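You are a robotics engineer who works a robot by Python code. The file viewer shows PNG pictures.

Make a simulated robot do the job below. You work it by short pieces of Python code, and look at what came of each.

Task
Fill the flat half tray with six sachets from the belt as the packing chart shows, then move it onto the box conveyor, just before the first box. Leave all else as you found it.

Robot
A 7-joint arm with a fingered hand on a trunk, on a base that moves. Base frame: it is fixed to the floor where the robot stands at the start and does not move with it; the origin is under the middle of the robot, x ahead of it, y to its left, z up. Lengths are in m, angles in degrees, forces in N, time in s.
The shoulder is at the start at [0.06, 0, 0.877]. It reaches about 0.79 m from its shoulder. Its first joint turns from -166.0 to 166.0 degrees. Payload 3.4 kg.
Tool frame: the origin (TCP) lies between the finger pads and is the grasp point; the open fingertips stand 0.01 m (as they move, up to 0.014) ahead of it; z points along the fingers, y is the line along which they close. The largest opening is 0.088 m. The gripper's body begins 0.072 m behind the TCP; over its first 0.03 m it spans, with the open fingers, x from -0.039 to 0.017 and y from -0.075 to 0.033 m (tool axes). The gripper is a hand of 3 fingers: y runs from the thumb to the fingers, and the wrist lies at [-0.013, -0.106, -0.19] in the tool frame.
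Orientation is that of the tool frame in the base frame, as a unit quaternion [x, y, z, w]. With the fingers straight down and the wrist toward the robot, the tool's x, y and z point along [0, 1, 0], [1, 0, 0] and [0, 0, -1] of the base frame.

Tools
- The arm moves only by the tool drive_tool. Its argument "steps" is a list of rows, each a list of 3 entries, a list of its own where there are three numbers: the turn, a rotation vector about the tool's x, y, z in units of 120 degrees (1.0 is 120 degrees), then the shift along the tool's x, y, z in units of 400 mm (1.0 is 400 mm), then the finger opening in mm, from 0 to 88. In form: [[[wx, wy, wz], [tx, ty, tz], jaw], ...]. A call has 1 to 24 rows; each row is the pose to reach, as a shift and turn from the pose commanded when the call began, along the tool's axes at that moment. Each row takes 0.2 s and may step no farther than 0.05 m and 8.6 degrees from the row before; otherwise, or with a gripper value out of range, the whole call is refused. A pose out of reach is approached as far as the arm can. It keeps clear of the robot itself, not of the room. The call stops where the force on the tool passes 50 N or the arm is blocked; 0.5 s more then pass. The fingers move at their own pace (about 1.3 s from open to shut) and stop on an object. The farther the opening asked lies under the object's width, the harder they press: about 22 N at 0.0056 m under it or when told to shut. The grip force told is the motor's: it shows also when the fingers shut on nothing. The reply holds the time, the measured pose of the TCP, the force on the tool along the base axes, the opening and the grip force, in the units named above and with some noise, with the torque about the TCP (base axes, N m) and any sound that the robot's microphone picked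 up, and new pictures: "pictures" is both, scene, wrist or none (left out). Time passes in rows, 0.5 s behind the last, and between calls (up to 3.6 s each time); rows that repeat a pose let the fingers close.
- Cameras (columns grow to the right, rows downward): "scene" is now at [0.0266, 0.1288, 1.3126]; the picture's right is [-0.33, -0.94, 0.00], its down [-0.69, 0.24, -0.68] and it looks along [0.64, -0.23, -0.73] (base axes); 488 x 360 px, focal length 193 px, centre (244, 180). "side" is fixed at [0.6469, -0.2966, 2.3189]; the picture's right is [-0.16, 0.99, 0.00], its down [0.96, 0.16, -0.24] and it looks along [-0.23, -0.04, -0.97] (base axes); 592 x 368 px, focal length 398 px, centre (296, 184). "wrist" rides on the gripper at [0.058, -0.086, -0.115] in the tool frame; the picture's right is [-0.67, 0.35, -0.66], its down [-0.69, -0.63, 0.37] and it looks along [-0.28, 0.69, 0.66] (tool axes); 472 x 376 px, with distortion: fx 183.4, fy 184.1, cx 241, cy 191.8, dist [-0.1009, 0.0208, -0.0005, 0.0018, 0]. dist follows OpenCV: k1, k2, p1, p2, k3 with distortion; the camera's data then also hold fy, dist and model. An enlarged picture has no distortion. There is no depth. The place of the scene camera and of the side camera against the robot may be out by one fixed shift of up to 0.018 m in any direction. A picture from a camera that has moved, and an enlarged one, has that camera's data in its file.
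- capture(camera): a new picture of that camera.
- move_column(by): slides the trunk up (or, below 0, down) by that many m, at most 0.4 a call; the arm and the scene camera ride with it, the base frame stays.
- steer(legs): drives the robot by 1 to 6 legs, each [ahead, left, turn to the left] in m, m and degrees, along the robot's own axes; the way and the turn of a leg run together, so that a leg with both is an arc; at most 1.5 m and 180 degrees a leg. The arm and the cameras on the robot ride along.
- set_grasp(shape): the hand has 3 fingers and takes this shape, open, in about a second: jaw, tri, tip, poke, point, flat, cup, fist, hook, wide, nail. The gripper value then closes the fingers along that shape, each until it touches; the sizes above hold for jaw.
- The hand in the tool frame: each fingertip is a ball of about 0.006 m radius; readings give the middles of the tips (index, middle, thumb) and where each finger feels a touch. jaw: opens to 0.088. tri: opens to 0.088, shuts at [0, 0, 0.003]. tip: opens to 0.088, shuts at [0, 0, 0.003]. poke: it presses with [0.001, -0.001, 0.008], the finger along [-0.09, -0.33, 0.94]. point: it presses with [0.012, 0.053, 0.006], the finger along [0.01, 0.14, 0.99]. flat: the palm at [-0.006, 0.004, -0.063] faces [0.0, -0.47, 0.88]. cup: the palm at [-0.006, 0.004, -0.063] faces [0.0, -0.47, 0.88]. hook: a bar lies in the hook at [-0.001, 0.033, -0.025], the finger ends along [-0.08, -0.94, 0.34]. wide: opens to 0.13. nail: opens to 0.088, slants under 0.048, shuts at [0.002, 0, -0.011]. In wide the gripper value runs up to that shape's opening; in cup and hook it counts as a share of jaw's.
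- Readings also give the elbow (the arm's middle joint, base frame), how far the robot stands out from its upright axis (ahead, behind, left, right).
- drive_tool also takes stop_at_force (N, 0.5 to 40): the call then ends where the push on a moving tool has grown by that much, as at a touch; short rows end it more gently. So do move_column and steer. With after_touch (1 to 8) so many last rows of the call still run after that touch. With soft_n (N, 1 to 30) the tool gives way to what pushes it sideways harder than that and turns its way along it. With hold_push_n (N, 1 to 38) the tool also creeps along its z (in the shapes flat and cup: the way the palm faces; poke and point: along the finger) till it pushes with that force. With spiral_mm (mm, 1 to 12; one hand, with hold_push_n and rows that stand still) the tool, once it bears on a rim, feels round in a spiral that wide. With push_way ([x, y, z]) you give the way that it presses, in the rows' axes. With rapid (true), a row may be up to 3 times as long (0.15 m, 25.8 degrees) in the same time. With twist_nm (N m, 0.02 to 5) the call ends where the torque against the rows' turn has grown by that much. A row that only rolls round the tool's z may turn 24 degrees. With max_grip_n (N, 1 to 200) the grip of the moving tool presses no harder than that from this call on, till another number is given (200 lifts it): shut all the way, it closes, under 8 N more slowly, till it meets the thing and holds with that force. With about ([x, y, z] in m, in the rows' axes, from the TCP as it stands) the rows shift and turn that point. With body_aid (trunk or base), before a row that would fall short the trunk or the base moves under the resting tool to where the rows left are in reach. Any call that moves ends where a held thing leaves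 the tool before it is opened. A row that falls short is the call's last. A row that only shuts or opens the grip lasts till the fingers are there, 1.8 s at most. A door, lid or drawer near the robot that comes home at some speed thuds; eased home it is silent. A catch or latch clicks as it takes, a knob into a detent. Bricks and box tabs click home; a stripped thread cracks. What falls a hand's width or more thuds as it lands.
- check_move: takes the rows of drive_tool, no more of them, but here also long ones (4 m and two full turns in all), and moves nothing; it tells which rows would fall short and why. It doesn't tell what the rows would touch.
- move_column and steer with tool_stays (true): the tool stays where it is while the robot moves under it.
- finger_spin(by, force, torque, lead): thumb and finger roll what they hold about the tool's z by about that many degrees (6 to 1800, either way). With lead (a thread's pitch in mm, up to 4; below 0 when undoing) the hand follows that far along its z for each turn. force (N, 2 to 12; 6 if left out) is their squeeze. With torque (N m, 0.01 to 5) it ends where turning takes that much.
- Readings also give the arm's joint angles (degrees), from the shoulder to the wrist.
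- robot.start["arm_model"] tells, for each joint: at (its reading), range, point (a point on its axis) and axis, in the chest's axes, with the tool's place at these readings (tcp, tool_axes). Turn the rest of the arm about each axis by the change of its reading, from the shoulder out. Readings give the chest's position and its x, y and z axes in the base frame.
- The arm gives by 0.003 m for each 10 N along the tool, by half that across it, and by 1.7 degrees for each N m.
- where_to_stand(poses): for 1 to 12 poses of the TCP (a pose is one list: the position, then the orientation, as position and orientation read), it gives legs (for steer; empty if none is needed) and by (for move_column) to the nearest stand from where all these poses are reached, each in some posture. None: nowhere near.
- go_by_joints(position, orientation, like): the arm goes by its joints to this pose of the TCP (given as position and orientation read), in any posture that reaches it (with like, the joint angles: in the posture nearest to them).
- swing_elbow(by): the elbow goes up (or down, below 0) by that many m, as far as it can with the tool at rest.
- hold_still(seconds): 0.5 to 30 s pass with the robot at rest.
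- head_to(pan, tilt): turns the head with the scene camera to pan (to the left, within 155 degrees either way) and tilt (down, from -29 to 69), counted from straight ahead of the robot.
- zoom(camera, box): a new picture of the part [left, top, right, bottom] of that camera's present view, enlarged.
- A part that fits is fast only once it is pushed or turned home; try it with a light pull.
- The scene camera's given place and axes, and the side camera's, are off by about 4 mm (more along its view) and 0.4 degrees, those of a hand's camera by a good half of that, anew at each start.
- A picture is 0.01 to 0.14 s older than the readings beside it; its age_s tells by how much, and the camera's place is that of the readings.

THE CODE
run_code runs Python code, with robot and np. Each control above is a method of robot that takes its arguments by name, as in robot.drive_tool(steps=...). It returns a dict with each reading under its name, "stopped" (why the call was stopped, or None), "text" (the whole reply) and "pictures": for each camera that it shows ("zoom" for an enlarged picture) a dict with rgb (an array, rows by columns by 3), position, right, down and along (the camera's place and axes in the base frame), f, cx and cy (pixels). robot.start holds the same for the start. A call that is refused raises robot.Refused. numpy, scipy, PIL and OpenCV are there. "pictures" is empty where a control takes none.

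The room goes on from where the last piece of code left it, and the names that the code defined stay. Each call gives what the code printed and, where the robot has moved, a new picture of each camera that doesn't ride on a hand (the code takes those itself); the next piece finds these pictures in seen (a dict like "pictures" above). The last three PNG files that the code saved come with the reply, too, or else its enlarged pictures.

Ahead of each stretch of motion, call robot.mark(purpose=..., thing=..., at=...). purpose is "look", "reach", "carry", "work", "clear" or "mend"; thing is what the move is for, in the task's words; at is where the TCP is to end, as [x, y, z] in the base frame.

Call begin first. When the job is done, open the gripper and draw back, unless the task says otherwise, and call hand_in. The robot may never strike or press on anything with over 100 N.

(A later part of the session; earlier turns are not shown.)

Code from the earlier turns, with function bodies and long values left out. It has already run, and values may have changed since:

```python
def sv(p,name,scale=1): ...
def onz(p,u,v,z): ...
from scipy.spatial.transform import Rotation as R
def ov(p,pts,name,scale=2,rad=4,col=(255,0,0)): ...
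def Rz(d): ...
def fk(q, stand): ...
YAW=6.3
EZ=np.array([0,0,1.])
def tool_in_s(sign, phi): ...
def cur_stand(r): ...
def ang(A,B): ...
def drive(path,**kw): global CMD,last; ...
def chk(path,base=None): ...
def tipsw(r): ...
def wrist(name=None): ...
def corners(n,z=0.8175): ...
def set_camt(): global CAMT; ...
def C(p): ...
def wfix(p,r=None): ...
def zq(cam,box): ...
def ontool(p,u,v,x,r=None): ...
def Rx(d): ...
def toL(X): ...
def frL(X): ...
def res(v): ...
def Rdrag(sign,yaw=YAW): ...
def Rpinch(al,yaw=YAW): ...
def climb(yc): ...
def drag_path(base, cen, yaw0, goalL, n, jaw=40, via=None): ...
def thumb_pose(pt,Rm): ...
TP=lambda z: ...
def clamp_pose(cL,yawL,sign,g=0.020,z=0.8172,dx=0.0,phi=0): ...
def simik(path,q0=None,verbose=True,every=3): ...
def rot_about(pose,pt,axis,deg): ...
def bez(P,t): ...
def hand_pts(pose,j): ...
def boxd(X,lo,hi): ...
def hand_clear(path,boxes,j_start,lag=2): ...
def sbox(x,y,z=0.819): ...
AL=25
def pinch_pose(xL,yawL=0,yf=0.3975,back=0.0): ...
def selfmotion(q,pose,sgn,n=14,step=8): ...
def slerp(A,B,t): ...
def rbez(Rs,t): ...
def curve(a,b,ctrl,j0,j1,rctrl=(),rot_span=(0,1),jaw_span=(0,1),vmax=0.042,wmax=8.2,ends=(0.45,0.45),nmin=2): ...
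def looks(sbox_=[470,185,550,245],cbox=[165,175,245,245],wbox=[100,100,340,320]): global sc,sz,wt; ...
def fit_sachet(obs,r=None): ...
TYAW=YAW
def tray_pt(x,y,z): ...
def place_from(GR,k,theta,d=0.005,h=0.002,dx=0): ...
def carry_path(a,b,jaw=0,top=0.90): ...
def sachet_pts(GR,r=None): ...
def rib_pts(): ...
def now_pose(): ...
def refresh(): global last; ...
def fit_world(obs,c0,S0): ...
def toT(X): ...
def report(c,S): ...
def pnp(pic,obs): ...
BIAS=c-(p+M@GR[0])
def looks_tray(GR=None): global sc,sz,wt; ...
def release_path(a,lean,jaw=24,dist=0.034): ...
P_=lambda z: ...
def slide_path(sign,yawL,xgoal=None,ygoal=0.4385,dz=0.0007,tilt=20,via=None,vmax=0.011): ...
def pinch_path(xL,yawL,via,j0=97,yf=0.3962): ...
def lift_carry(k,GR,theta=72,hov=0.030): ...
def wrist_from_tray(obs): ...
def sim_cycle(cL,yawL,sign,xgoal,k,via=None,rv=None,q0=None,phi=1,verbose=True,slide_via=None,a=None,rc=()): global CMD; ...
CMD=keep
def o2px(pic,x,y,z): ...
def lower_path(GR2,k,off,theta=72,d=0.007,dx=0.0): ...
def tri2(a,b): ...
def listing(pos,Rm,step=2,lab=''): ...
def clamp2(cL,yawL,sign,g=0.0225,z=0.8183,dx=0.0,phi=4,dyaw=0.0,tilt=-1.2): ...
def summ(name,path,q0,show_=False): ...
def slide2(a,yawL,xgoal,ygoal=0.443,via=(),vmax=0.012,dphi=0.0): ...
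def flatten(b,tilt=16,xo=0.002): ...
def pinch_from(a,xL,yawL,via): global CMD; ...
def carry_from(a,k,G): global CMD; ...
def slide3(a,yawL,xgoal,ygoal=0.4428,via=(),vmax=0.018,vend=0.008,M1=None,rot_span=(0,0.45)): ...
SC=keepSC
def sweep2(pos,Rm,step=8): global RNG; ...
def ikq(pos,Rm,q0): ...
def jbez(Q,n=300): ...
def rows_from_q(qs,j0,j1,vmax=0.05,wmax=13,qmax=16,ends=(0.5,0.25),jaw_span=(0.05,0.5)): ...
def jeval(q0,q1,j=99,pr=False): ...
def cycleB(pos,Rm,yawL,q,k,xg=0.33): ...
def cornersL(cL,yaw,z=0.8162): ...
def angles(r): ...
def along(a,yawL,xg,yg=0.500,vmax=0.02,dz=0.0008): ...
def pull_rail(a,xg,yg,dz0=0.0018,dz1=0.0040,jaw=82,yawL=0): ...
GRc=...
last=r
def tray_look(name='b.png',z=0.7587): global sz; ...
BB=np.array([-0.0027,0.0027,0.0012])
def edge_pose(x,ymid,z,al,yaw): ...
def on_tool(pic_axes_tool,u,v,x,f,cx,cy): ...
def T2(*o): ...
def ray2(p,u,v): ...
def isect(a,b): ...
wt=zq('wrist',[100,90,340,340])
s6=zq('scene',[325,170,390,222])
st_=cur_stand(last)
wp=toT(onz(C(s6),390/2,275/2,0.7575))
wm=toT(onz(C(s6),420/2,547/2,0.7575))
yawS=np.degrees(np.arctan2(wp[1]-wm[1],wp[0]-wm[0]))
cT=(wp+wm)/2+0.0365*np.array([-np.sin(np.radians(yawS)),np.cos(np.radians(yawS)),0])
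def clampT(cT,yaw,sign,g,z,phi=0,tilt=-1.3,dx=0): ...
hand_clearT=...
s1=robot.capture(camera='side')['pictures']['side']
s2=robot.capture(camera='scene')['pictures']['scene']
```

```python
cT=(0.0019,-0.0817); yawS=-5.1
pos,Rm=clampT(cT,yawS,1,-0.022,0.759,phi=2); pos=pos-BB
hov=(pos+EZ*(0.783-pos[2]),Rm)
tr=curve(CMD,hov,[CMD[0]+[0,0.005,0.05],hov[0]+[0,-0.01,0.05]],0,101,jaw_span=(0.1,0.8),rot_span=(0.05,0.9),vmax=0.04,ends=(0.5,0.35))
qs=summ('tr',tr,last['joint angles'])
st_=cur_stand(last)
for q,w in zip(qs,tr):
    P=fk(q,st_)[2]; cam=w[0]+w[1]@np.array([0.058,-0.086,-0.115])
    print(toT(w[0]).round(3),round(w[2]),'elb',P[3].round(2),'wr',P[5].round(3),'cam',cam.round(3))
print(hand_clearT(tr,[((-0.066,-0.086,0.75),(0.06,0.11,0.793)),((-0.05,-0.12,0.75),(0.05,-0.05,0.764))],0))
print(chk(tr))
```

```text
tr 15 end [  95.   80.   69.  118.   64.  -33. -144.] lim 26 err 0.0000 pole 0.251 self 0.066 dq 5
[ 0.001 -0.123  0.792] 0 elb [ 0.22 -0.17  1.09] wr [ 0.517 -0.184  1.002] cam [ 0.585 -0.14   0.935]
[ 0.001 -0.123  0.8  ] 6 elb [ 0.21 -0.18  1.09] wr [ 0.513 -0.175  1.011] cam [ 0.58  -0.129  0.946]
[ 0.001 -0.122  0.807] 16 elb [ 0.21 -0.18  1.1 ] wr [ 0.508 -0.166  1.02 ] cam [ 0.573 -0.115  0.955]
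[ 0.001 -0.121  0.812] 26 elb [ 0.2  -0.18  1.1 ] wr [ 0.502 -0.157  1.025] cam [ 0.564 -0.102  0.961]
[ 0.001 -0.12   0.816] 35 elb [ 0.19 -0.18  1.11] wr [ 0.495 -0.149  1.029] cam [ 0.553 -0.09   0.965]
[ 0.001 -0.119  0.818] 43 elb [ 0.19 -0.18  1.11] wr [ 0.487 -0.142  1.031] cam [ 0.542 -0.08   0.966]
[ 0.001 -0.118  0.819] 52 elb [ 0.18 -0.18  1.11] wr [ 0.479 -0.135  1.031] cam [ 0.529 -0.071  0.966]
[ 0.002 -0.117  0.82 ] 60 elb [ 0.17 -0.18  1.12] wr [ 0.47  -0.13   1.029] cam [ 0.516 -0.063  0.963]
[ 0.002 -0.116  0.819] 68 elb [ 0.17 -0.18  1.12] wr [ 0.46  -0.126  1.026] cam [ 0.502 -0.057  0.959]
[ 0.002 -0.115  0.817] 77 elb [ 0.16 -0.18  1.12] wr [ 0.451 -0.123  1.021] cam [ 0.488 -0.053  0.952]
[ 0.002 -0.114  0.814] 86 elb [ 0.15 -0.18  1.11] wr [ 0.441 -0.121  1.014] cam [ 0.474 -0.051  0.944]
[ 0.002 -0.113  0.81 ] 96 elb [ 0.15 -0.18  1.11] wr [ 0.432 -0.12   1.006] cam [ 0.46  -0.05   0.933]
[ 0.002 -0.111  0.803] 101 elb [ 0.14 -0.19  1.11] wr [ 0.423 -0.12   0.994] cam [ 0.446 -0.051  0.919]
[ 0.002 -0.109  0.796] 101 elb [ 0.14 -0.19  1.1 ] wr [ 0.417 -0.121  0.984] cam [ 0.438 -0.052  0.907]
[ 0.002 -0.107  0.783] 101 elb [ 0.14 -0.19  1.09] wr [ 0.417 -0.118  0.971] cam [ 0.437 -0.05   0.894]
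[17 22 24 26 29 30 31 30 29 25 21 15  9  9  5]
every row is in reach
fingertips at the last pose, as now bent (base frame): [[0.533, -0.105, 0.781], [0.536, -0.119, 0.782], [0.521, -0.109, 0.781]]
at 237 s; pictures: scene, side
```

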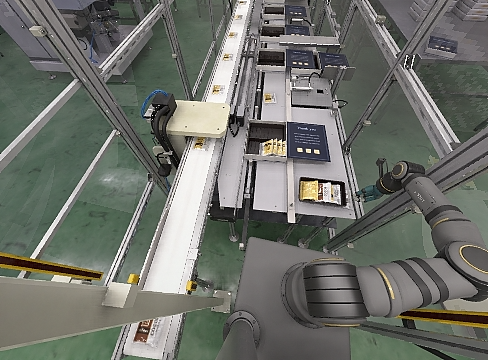

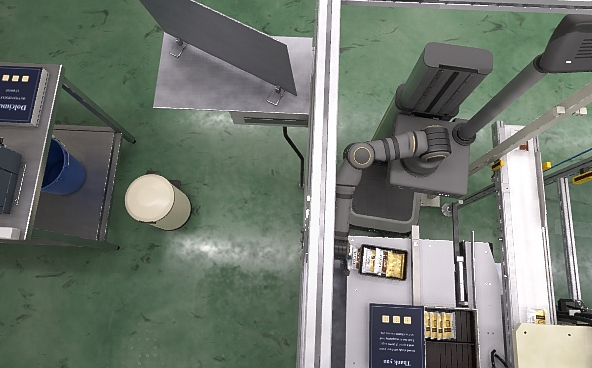

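```python
robot.mark(purpose='mend',thing='cocoa sachet under the tray',at=pos.tolist())
r=drive(tr)
print(r['text'])
tips=tipsw(r); print([ (toT(t+BB)*1000).round(1) for t in tips])
wt=zq('wrist',[60,90,400,370]); sv(wt,'c.png',2)
sc=zq('scene',[290,160,380,228]); ov(C(sc),[t+BB for t in tips],'a.png')
tray_look()
```

```text
{'time_s': 238.0, 'position': [0.5264, -0.1273, 0.7814], 'orientation': [0.924, 0.019, -0.007, -0.383], 'ft_force': [0.2, 1.2, -0.4], 'gripper_width': 0.0001, 'grasp_force': 4.4, 'joint angles': [77.4, 83.4, 71.5, 83.6, 107.5, -72.4, -91.1], 'stopped': 'stopped in row 1: the held thing left the tool; the commanded pose is now the measured one'}
time_s: 238.0
position: [0.5264, -0.1273, 0.7814]
orientation: [0.924, 0.019, -0.007, -0.383]
ft_force: [0.2, 1.2, -0.4]
ft_torque: [0.05, 0.02, -0.02]
gripper_width: 0.0001
grasp_force: 4.4
shape: wide
fingertips: [[0.0044, 0.004, 0.0038], [-0.0082, 0.0041, 0.003], [-0.0002, -0.0041, 0.003]]
joint angles: [77.4, 83.4, 71.5, 83.6, 107.5, -72.4, -91.1]
elbow: [0.2155, -0.1723, 1.0773]
joints allow a turn about the tool's z of: [60.0, -70.0]
trunk travel left (down, up): [-0.532, 0.058]
robot x, y, heading: [0.0706, 0.0724, -0.0]
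stands out: [0.535, 0.279, 0.279, 0.327]
chest position: [0.0684, 0.0732, 1.0591]
chest axes: [[1.0, 0.0, 0.0003], [0.0, 1.0, 0.0002], [-0.0003, -0.0002, 1.0]]
head pan, tilt: [11.9, 57.9]
stopped in row 1: the held thing left the tool; the commanded pose is now the measured one
time_s: 238.0
position: [0.5264, -0.1273, 0.7814]
orientation: [0.924, 0.019, -0.007, -0.383]
ft_force: [0.2, 1.2, -0.4]
ft_torque: [0.05, 0.02, -0.02]
gripper_width: 0.0001
grasp_force: 4.4
shape: wide
fingertips: [[0.0044, 0.004, 0.0038], [-0.0082, 0.0041, 0.003], [-0.0002, -0.0041, 0.003]]
joint angles: [77.4, 83.4, 71.5, 83.6, 107.5, -72.4, -91.1]
elbow: [0.2155, -0.1723, 1.0773]
joints allow a turn about the tool's z of: [60.0, -70.0]
trunk travel left (down, up): [-0.532, 0.058]
robot x, y, heading: [0.0706, 0.0724, -0.0]
stands out: [0.535, 0.279, 0.279, 0.327]
chest position: [0.0684, 0.0732, 1.0591]
chest axes: [[1.0, 0.0, 0.0003], [0.0, 1.0, 0.0002], [-0.0003, -0.0002, 1.0]]
head pan, tilt: [11.9, 57.9]
stopped in row 1: the held thing left the tool; the commanded pose is now the measured one
[array([   1.5, -121.4,  777.1]), array([ -11.2, -121.2,  777.6]), array([  -2.8, -116. ,  783.4])]
at 238 s; pictures: scene, side, c.png, a.png, b.png
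```

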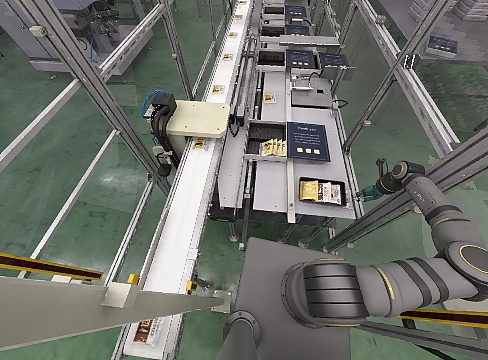

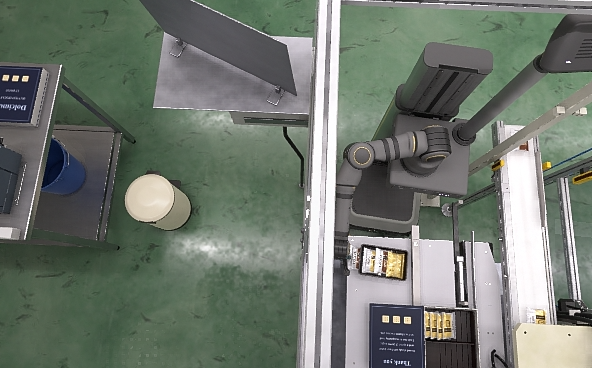

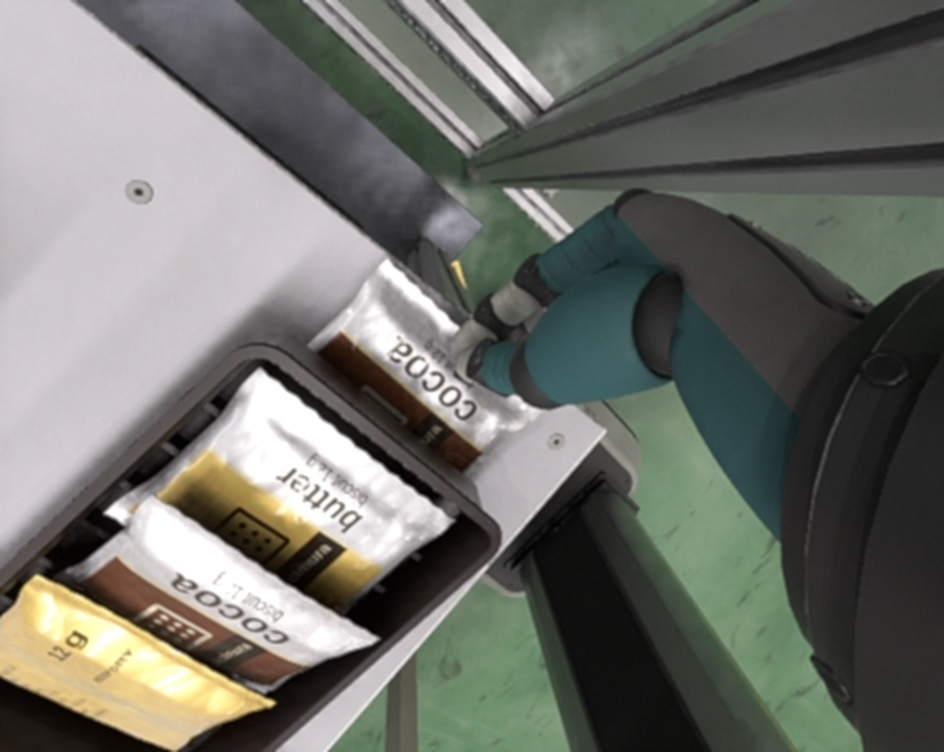

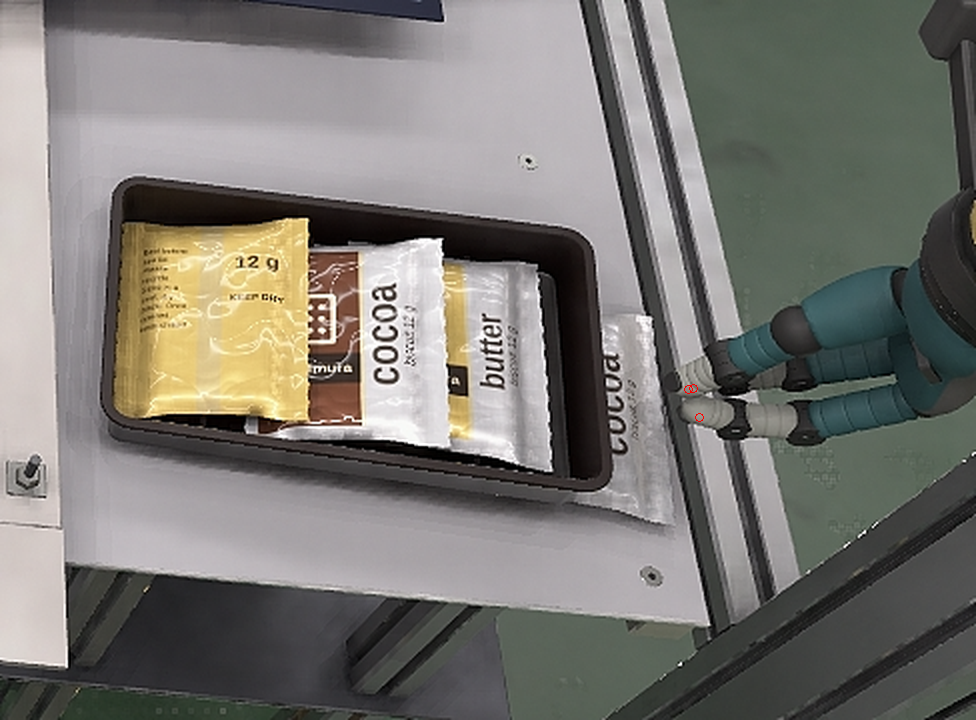

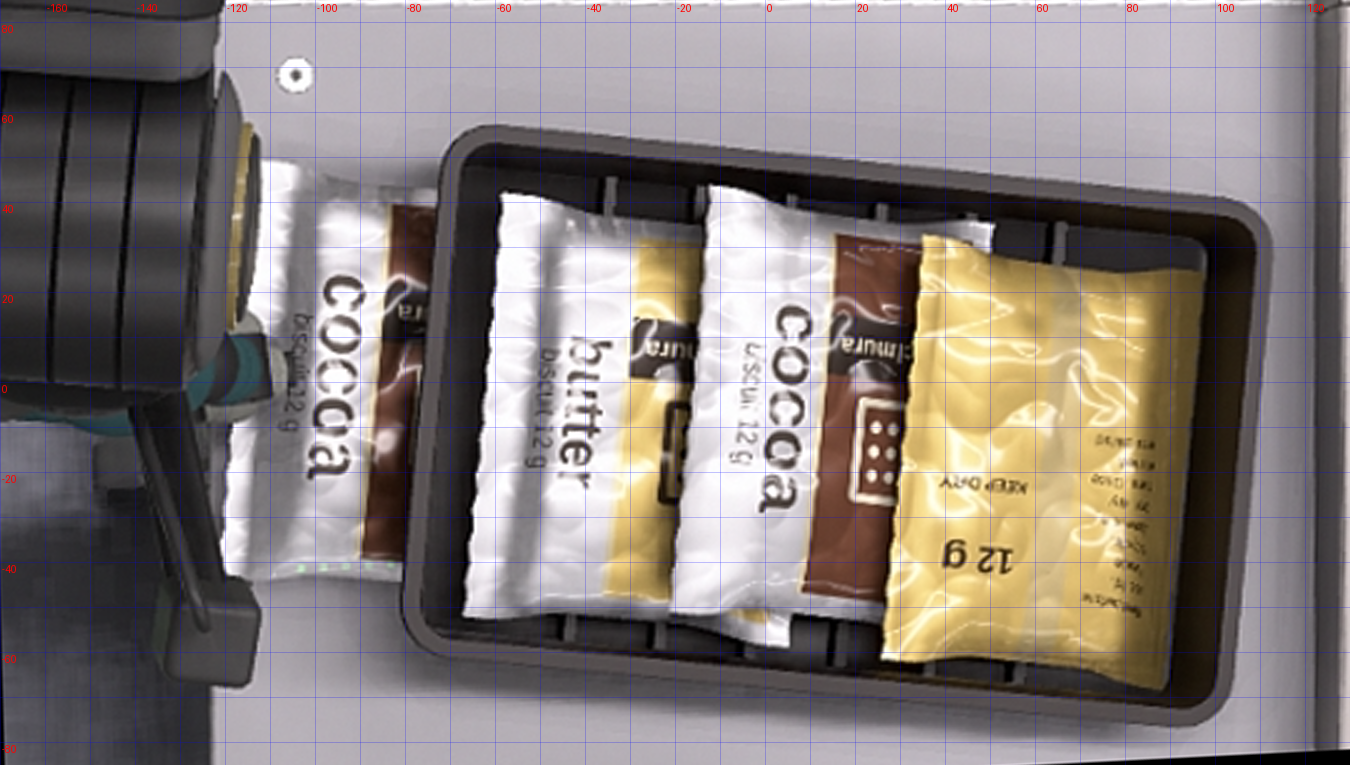

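```python
tr=curve(CMD,hov,[CMD[0]+[0,0.005,0.05],hov[0]+[0,-0.01,0.05]],6,101,jaw_span=(0.05,0.8),rot_span=(0.05,0.9),vmax=0.04,ends=(0.5,0.35))
print(hand_clearT(tr,[((-0.066,-0.086,0.75),(0.06,0.11,0.793)),((-0.05,-0.12,0.75),(0.05,-0.05,0.764))],0))
r=drive(tr)
tips=tipsw(r); print([ (toT(t+BB)*1000).round(1) for t in tips])
wt=zq('wrist',[60,90,400,370]); sv(wt,'c.png',2)
sc=zq('scene',[290,160,380,228]); ov(C(sc),[t+BB for t in tips],'a.png')
tray_look()
```

```text
[14 19 23 27 29 31 32 31 29 25 21 15  9  9  5]
{'time_s': 241.7, 'position': [0.5277, -0.1111, 0.7823], 'orientation': [0.699, 0.715, -0.003, 0.02], 'ft_force': [0.1, -0.4, 0.1], 'gripper_width': 0.1002, 'grasp_force': 0.0, 'joint angles': [94.6, 79.4, 68.6, 117.1, 64.8, -32.4, -144.1], 'stopped': None}
[array([  56.5, -105.2,  786.2]), array([  53.7, -118.7,  784.6]), array([ -55.8, -100.2,  784.8])]
at 242 s; pictures: scene, side, c.png, a.png, b.png
```

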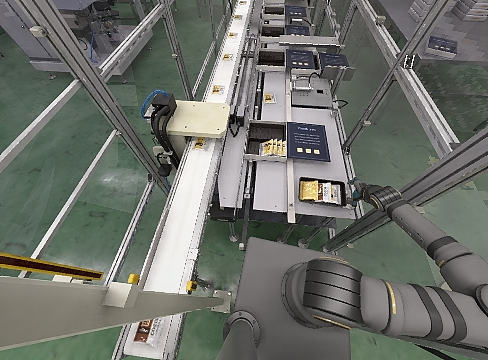

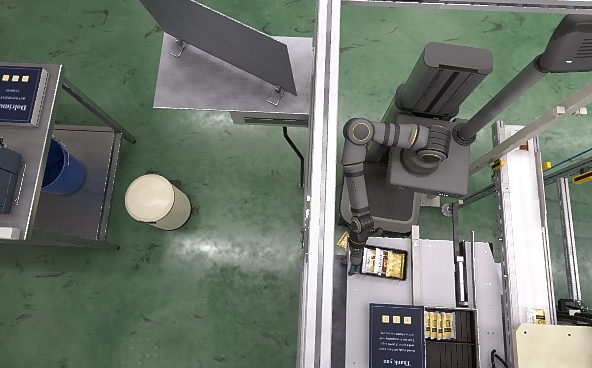

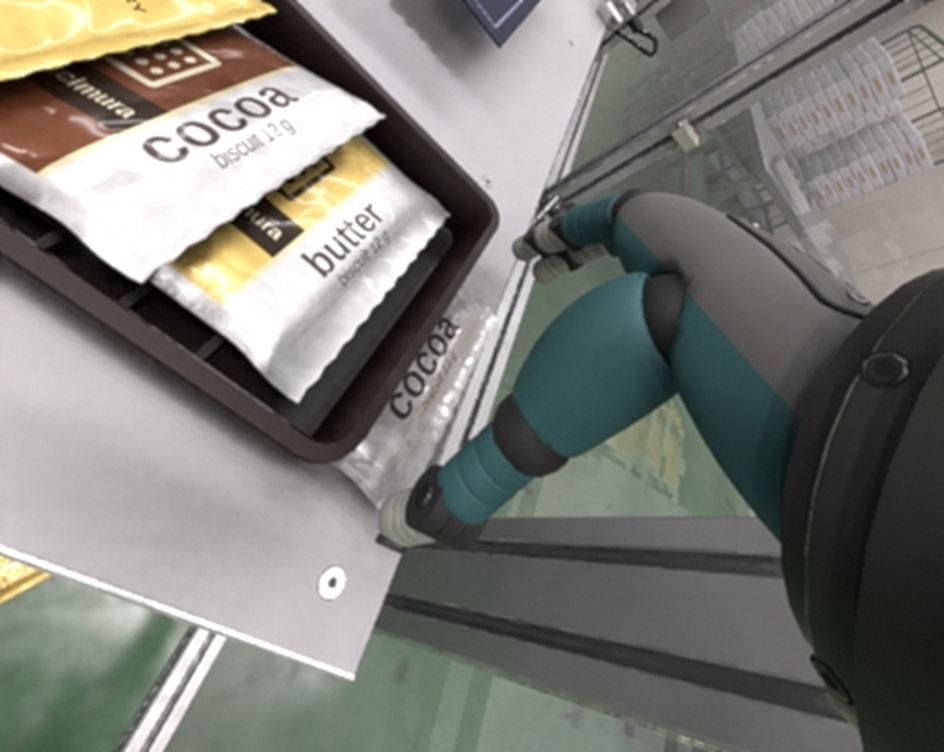

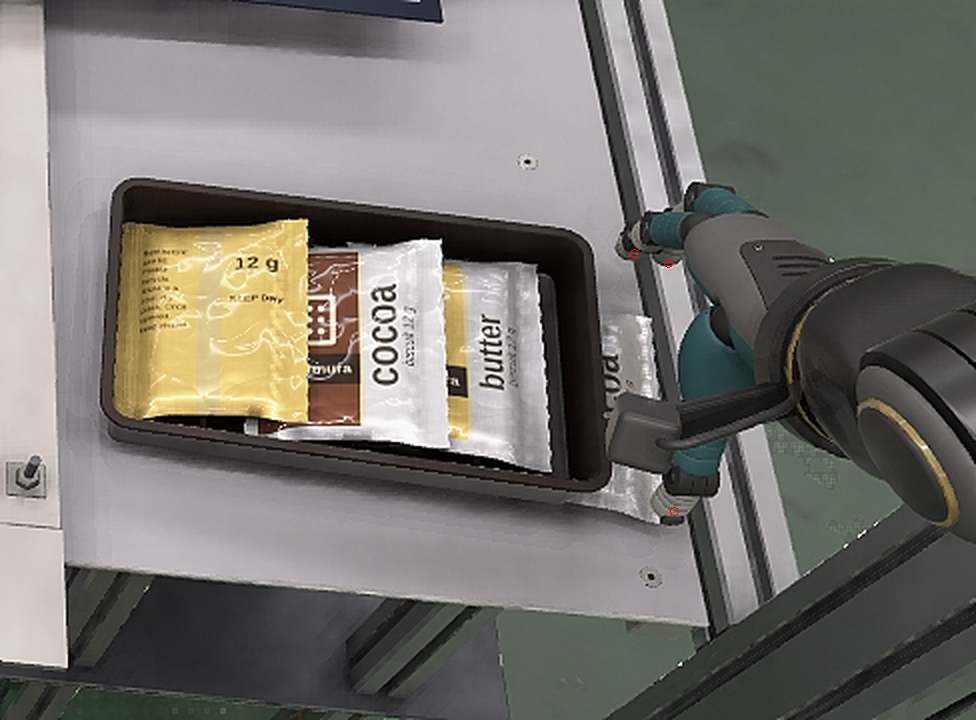

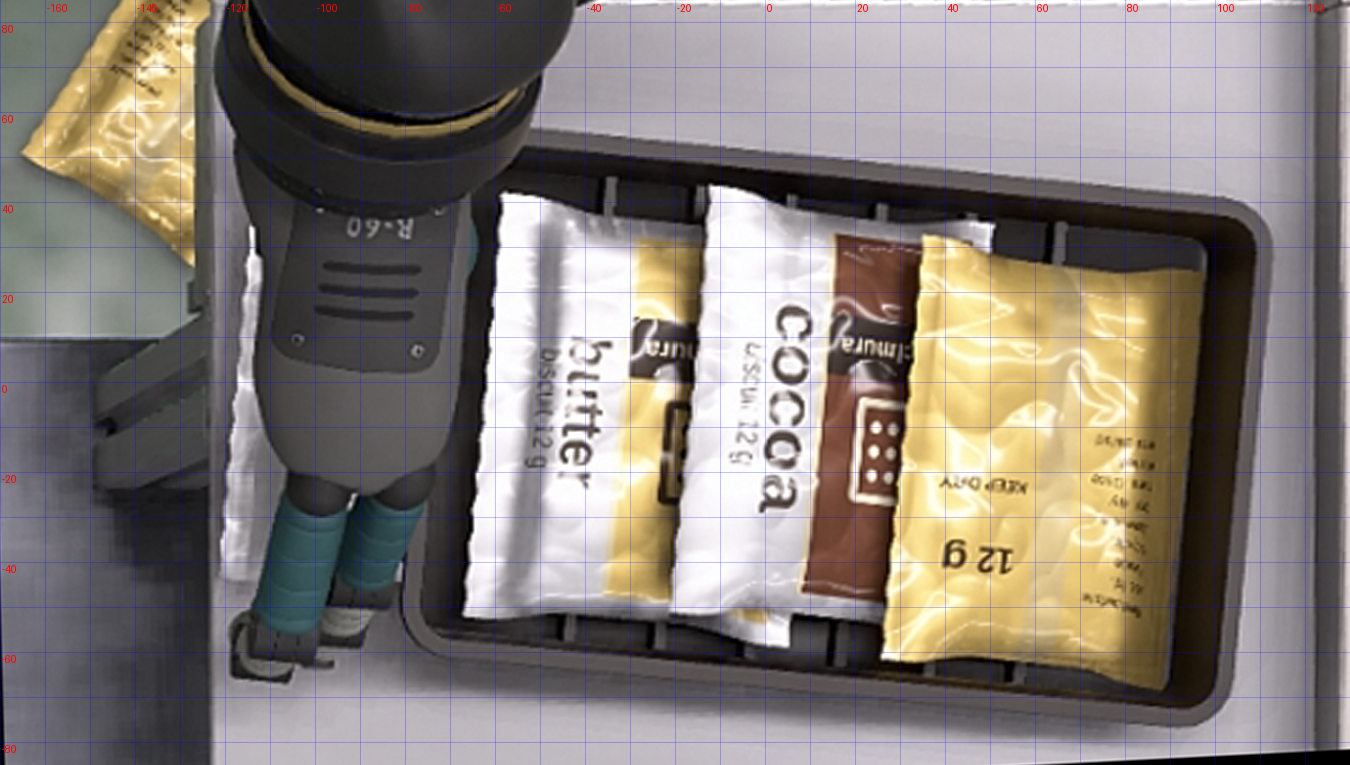

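```python
tgt=CMD[0]+Rz(TYAW)@[-0.0005,0.004,0]-EZ*0.0270
path=curve(CMD,(tgt,CMD[1]),[tgt+EZ*0.018],101,101,vmax=0.009,ends=(0.6,0.25))
r=drive(path+[(tgt,CMD[1],101)],max_grip_n=3)
print(angles(r)); print([ (toT(t+BB)*1000).round(1) for t in tipsw(r)])
wt=zq('wrist',[120,150,340,330]); sv(wt,'c.png',2)
sc=zq('scene',[320,175,380,222]); sv(sc,'a.png',2)
```

```text
{'time_s': 243.1, 'position': [0.5271, -0.1073, 0.7553], 'orientation': [0.699, 0.715, -0.003, 0.02], 'ft_force': [-0.2, 0.1, -0.4], 'gripper_width': 0.1003, 'grasp_force': 0.0, 'joint angles': [93.6, 83.3, 65.9, 115.9, 58.4, -32.2, -141.3], 'stopped': None}
None
[array([  56.3, -101.3,  759.2]), array([  53.6, -114.8,  757.6]), array([-56. , -96.3, 757.8])]
at 243 s; pictures: scene, side, c.png, a.png
```

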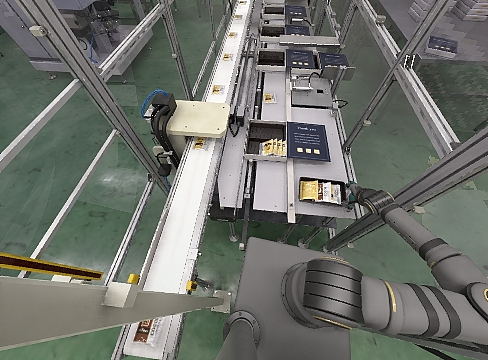

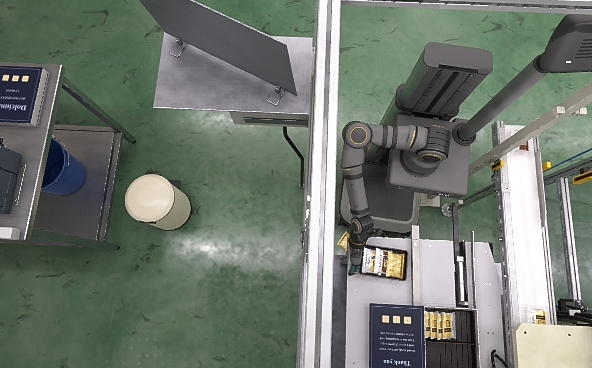

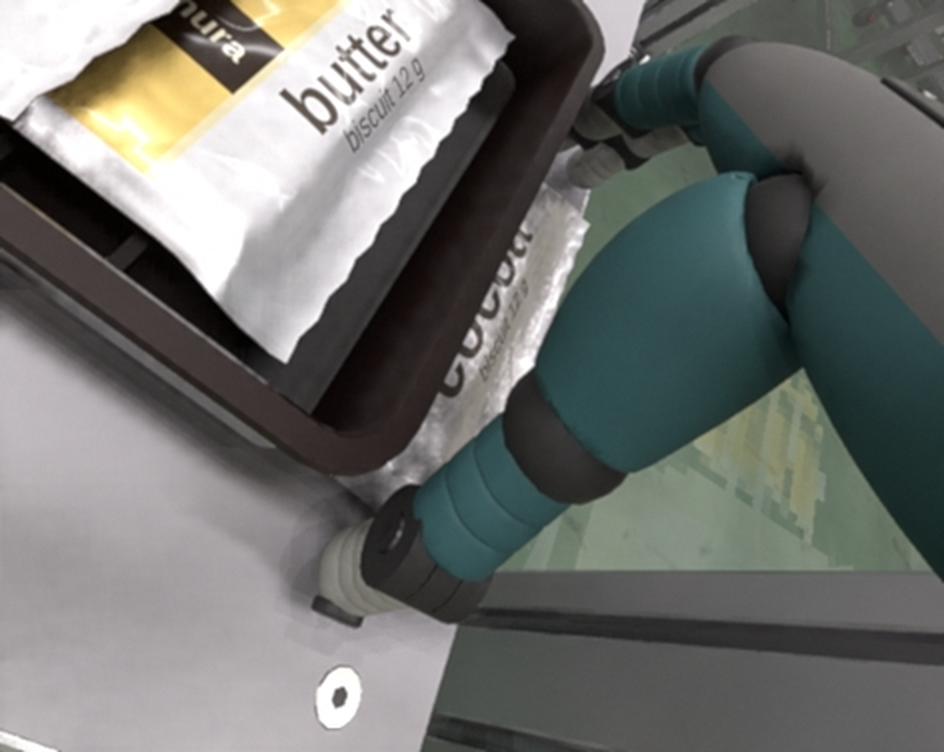

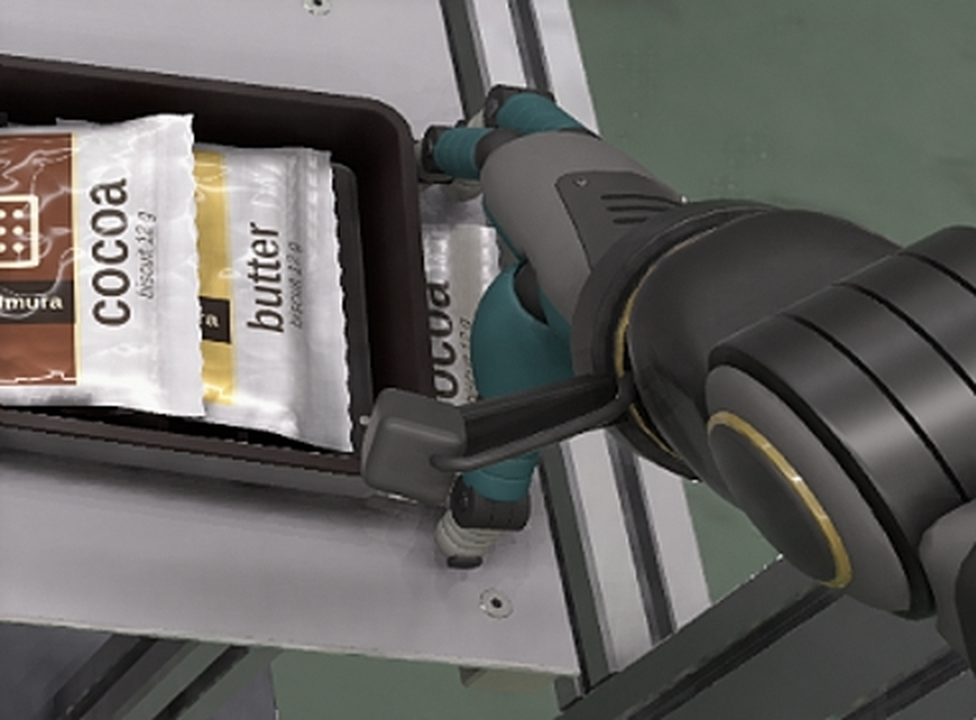

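```python
t2=CMD[0]-EZ*0.0004
r=drive([(t2,CMD[1],82)]*3,max_grip_n=3)
print(r['text']); print(angles(r)); print([ (toT(t+BB)*1000).round(1) for t in tipsw(r)])
wt=zq('wrist',[120,150,340,330]); sv(wt,'c.png',2)
```

```text
{'time_s': 244.0, 'position': [0.5255, -0.106, 0.7567], 'orientation': [0.699, 0.715, -0.002, 0.021], 'ft_force': [-0.2, 0.8, 5.0], 'gripper_width': 0.0896, 'grasp_force': 2.9, 'joint angles': [93.7, 83.2, 66.0, 116.0, 58.3, -32.2, -141.2], 'stopped': None}
time_s: 244.0
position: [0.5255, -0.106, 0.7567]
orientation: [0.699, 0.715, -0.002, 0.021]
ft_force: [-0.2, 0.8, 5.0]
mean force: [0.02, -0.2, 4.85]
ft_torque: [0.0, -0.01, -0.01]
gripper_width: 0.0896
grasp_force: 2.9
shape: wide
fingertips: [[0.0047, 0.049, 0.002], [-0.0087, 0.0506, 0.0023], [0.0, -0.0523, -0.0001]]
touch: [[0.0059, 0.0448, 0.003], [-0.0057, 0.0543, 0.0089], [0.0, -0.0488, 0.0023]]
joint angles: [93.7, 83.2, 66.0, 116.0, 58.3, -32.2, -141.2]
elbow: [0.1432, -0.1887, 1.0771]
joints allow a turn about the tool's z of: [340.0, -10.0]
trunk travel left (down, up): [-0.532, 0.058]
robot x, y, heading: [0.0706, 0.0724, -0.0]
stands out: [0.523, 0.279, 0.279, 0.323]
chest position: [0.0679, 0.0722, 1.0581]
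chest axes: [[1.0, 0.0, 0.0008], [0.0, 1.0, 0.0], [-0.0008, 0.0, 1.0]]
head pan, tilt: [11.9, 57.9]
[(15, 0.7547), (54, 0.7494), (33, 0.7531)]
[array([ 47.8, -99.4, 757. ]), array([  48.2, -112.9,  757.2]), array([-53.6, -95.2, 756.6])]
at 244 s; pictures: scene, side, c.png
```

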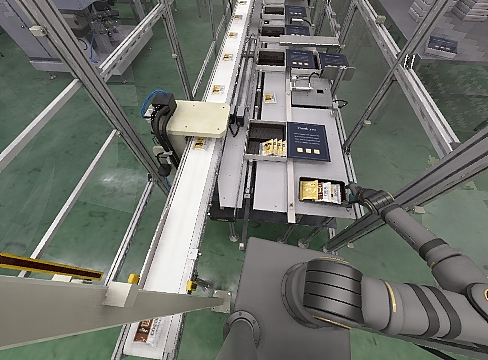

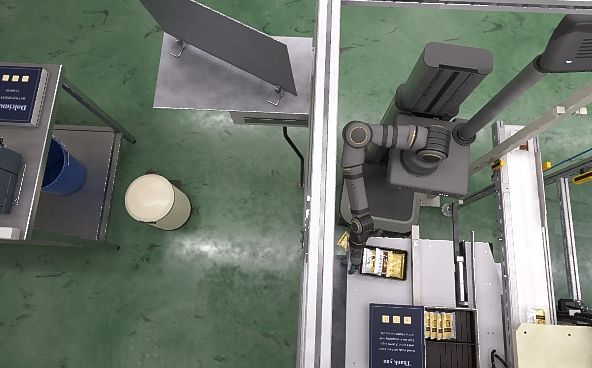

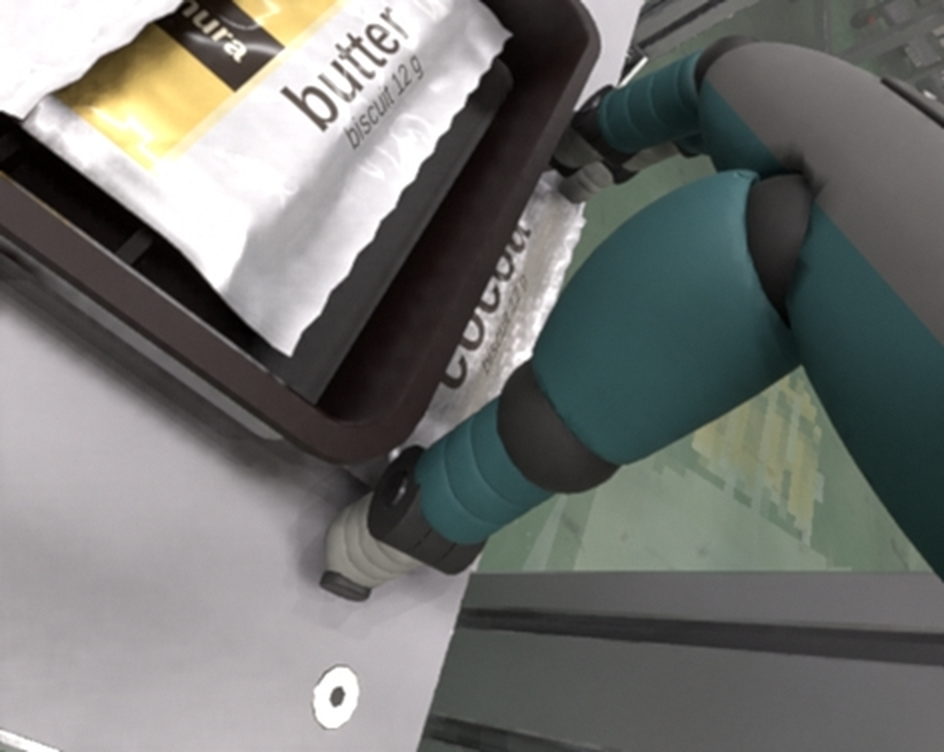

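```python
a=CMD; u=Rz(TYAW-3)@np.array([0,-1,0.])
path=[(a[0]+EZ*0.0018,a[1],82)]+[(a[0]+EZ*0.0024+u*d,a[1],82) for d in (0.002,0.006,0.012,0.018,0.024,0.029,0.031)]
robot.mark(purpose='mend',thing='cocoa sachet under the tray',at=path[-1][0].tolist())
r=drive(path,max_grip_n=3)
print(r['text']); print(angles(r)); print([ (toT(t+BB)*1000).round(1) for t in tipsw(r)])
wt=zq('wrist',[60,90,400,370]); sv(wt,'c.png',2)
sc=zq('scene',[290,160,380,228]); sv(sc,'a.png',2)
tray_look()
```

```text
{'time_s': 246.2, 'position': [0.5293, -0.1371, 0.7579], 'orientation': [0.699, 0.715, -0.003, 0.02], 'ft_force': [-0.6, -0.2, 0.9], 'gripper_width': 0.0859, 'grasp_force': 2.3, 'joint angles': [93.7, 81.0, 64.7, 111.3, 66.9, -28.0, -149.5], 'stopped': None}
time_s: 246.2
position: [0.5293, -0.1371, 0.7579]
orientation: [0.699, 0.715, -0.003, 0.02]
ft_force: [-0.6, -0.2, 0.9]
ft_torque: [0.0, 0.01, 0.02]
gripper_width: 0.0859
grasp_force: 2.3
shape: wide
fingertips: [[0.0056, 0.0456, 0.0029], [-0.0087, 0.0478, 0.0034], [-0.0003, -0.0501, 0.0006]]
touch: [[0.005, 0.0417, 0.0041], [-0.0088, 0.0417, 0.0041], [0.0005, -0.0456, 0.002]]
joint angles: [93.7, 81.0, 64.7, 111.3, 66.9, -28.0, -149.5]
elbow: [0.142, -0.1898, 1.0854]
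joints allow a turn about the tool's z of: [350.0, 0.0]
trunk travel left (down, up): [-0.532, 0.058]
robot x, y, heading: [0.0706, 0.0724, -0.0]
stands out: [0.523, 0.279, 0.279, 0.324]
chest position: [0.0681, 0.0726, 1.0605]
chest axes: [[1.0, 0.0, 0.0005], [0.0, 1.0, 0.0001], [-0.0005, -0.0001, 1.0]]
head pan, tilt: [11.9, 57.9]
[(18, 0.7546), (8, 0.7551), (16, 0.7548)]
[array([  44.8, -129.5,  757.1]), array([  45.8, -144. ,  757.1]), array([ -51. , -127. ,  757.3])]
at 246 s; pictures: scene, side, c.png, a.png, b.png
```

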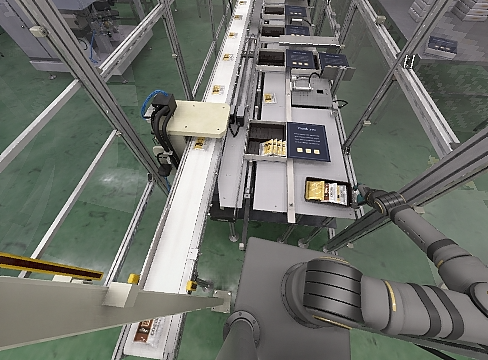

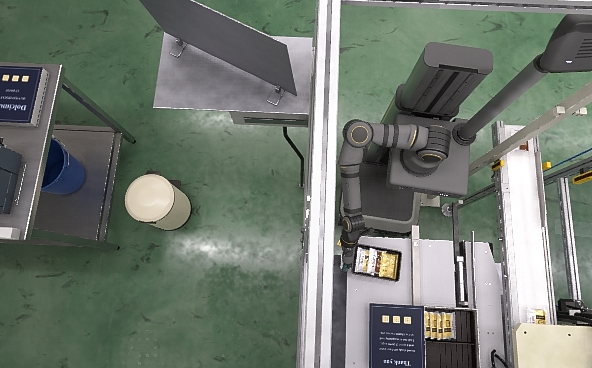

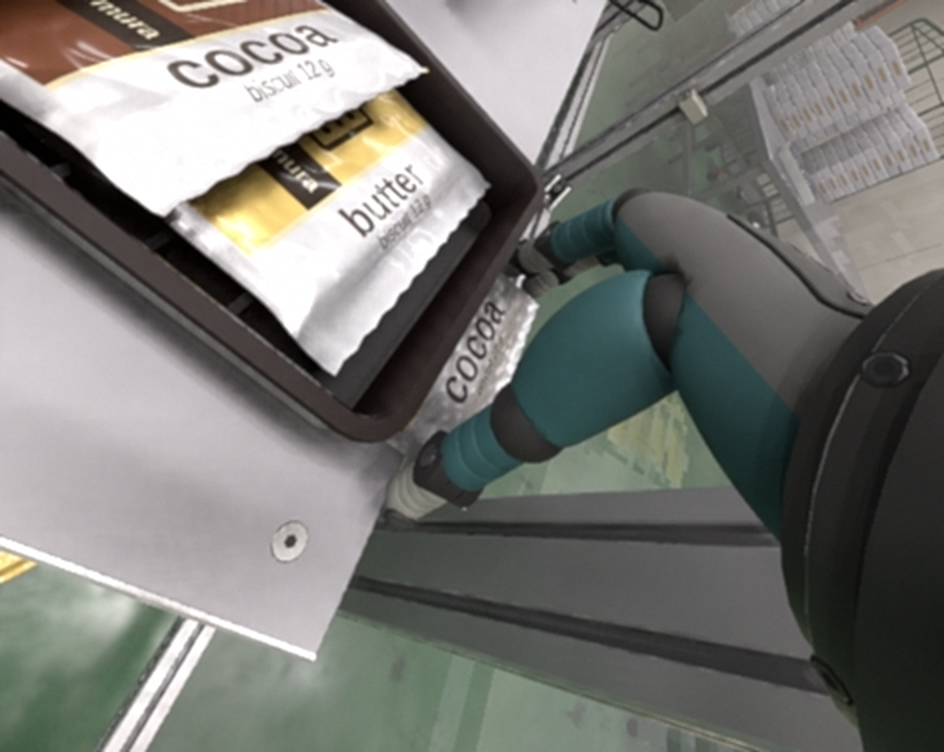

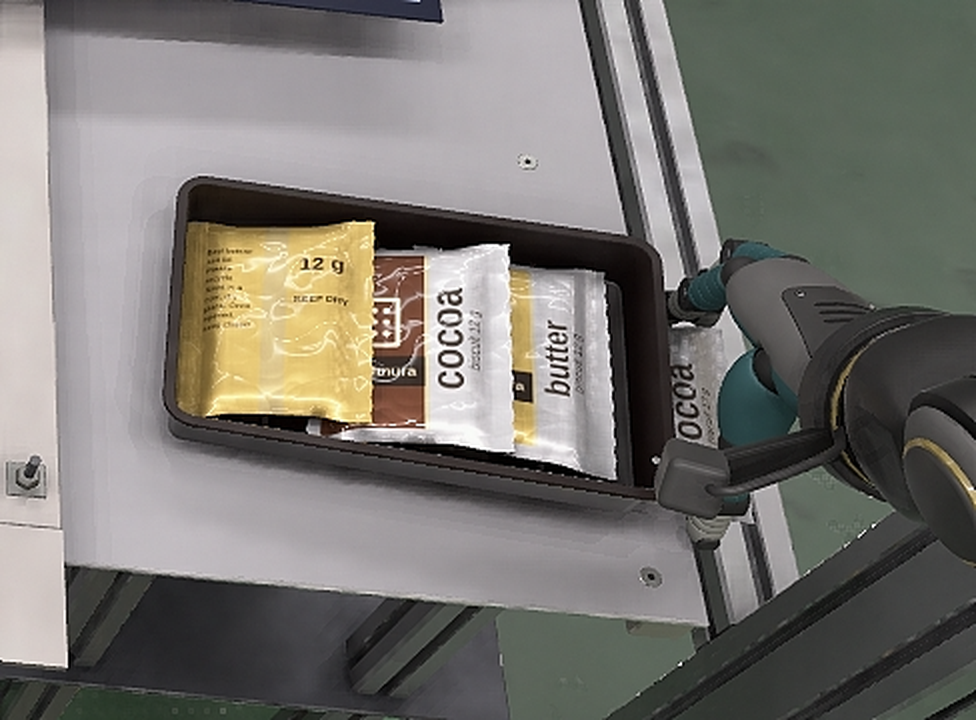

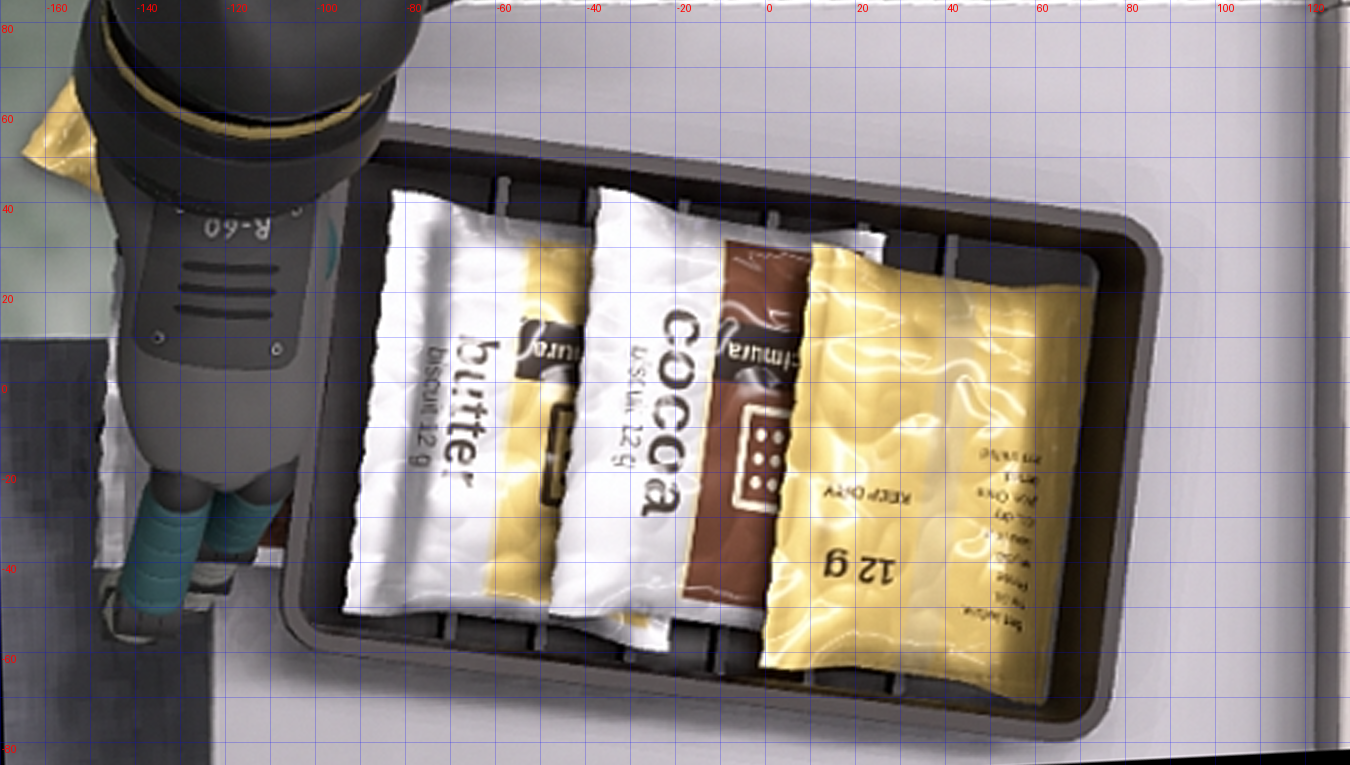

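```python
a=CMD; F=Rz(TYAW-2); ex=F@np.array([1,0,0.]); ey=F@np.array([0,1,0.])
# pivot: lower flat corner near the coloured edge (reading coords)
piv=tray_pt(0,-0.0875,0.0)-BB; piv[2]=0.7497
def tilt_pose(th,dy,dz=0):
    Q=R.from_rotvec(-ex*np.radians(th)).as_matrix(); return (piv+Q@(a[0]-piv)+ey*dy+EZ*dz,Q@a[1],82)
S_=[0.08,0.24,0.44,0.64,0.82,0.95,1.0]
ph1=[tilt_pose(24*s,0.022*s,0.0003*s) for s in S_]
ph2=[tilt_pose(24,0.022-d,0.0003) for d in (0.002,0.007,0.013,0.019,0.025,0.029,0.030)]
qs=summ('t',ph1+ph2,last['joint angles'])
for q,w in zip(qs,ph1+ph2): print(q.round(0),(toT(w[0]+BB)*1000).round(1))
print(chk(ph1+ph2))
```

```text
t 14 end [  91.   83.   66.  123.   30.  -51. -130.] lim 21 err 0.0000 pole 0.252 self 0.042 dq 8
[  94.   81.   65.  113.   61.  -30. -145.] [  -2.1 -128.5  760.7]
[  94.   82.   66.  116.   53.  -34. -140.] [  -2.  -124.2  763.6]
[  93.   83.   67.  119.   45.  -40. -135.] [  -1.8 -118.6  767.1]
[  92.   84.   67.  122.   38.  -46. -131.] [  -1.6 -112.8  770.5]
[  91.   84.   67.  124.   33.  -51. -129.] [  -1.4 -107.2  773.5]
[  89.   84.   66.  125.   30.  -55. -127.] [  -1.2 -103.1  775.5]
[  89.   85.   66.  126.   28.  -57. -127.] [  -1.2 -101.5  776.3]
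[  89.   84.   66.  126.   29.  -56. -127.] [  -1.2 -103.5  776.3]
[  89.   84.   66.  125.   29.  -55. -128.] [  -1.4 -108.5  776.3]
[  90.   84.   66.  125.   29.  -54. -128.] [  -1.6 -114.5  776.3]
[  90.   84.   66.  124.   30.  -53. -129.] [  -1.8 -120.5  776.3]
[  91.   83.   66.  123.   30.  -52. -129.] [  -2.  -126.5  776.3]
[  91.   83.   66.  123.   30.  -52. -130.] [  -2.2 -130.5  776.3]
[  91.   83.   66.  123.   30.  -51. -130.] [  -2.2 -131.5  776.3]
every row is in reach
fingertips at the last pose, as now bent (base frame): [[0.575, -0.133, 0.772], [0.578, -0.146, 0.778], [0.48, -0.14, 0.772]]
at 246 s; pictures: scene, side
```

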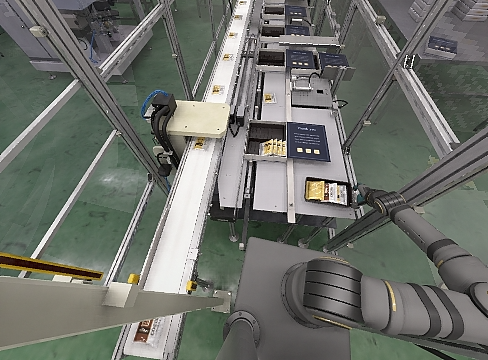

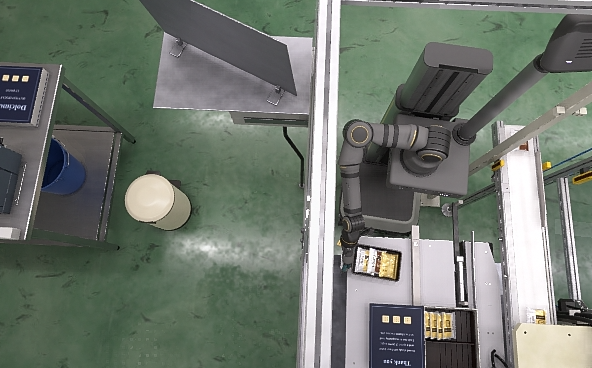

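```python
robot.mark(purpose='mend',thing='cocoa sachet under the tray',at=ph2[-1][0].tolist())
r=drive(ph1,max_grip_n=3)
print(angles(r)); print([ (toT(t+BB)*1000).round(1) for t in tipsw(r)])
wt=zq('wrist',[60,90,400,370]); sv(wt,'c.png',2)
sc=zq('scene',[290,160,380,228]); sv(sc,'a.png',2)
tray_look()
```

```text
{'time_s': 248.0, 'position': [0.5281, -0.1159, 0.7711], 'orientation': [0.688, 0.704, -0.107, 0.139], 'ft_force': [0.0, 0.0, 0.3], 'gripper_width': 0.0809, 'grasp_force': 0.1, 'joint angles': [91.3, 83.2, 66.5, 123.1, 35.0, -48.5, -129.2], 'stopped': 'stopped in row 7: the held thing left the tool; the commanded pose is now the measured one'}
time_s: 248.0
position: [0.5281, -0.1159, 0.7711]
orientation: [0.688, 0.704, -0.107, 0.139]
ft_force: [0.0, 0.0, 0.3]
ft_torque: [-0.02, 0.01, -0.02]
gripper_width: 0.0809
grasp_force: 0.1
shape: wide
fingertips: [[0.0054, 0.0455, 0.0043], [-0.008, 0.0473, 0.0027], [0.0009, -0.0482, 0.0023]]
joint angles: [91.3, 83.2, 66.5, 123.1, 35.0, -48.5, -129.2]
elbow: [0.1542, -0.1871, 1.0785]
joints allow a turn about the tool's z of: [80.0, -20.0]
trunk travel left (down, up): [-0.533, 0.057]
robot x, y, heading: [0.0706, 0.0724, -0.0]
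stands out: [0.52, 0.279, 0.279, 0.327]
chest position: [0.0682, 0.0726, 1.0607]
chest axes: [[1.0, 0.0, 0.0005], [0.0, 1.0, 0.0001], [-0.0005, -0.0001, 1.0]]
head pan, tilt: [11.9, 57.9]
stopped in row 7: the held thing left the tool; the commanded pose is now the measured one
None
[array([  45.9, -109.9,  768.3]), array([  46.4, -122. ,  774.4]), array([ -47.9, -106. ,  767.9])]
at 248 s; pictures: scene, side, c.png, a.png, b.png
```

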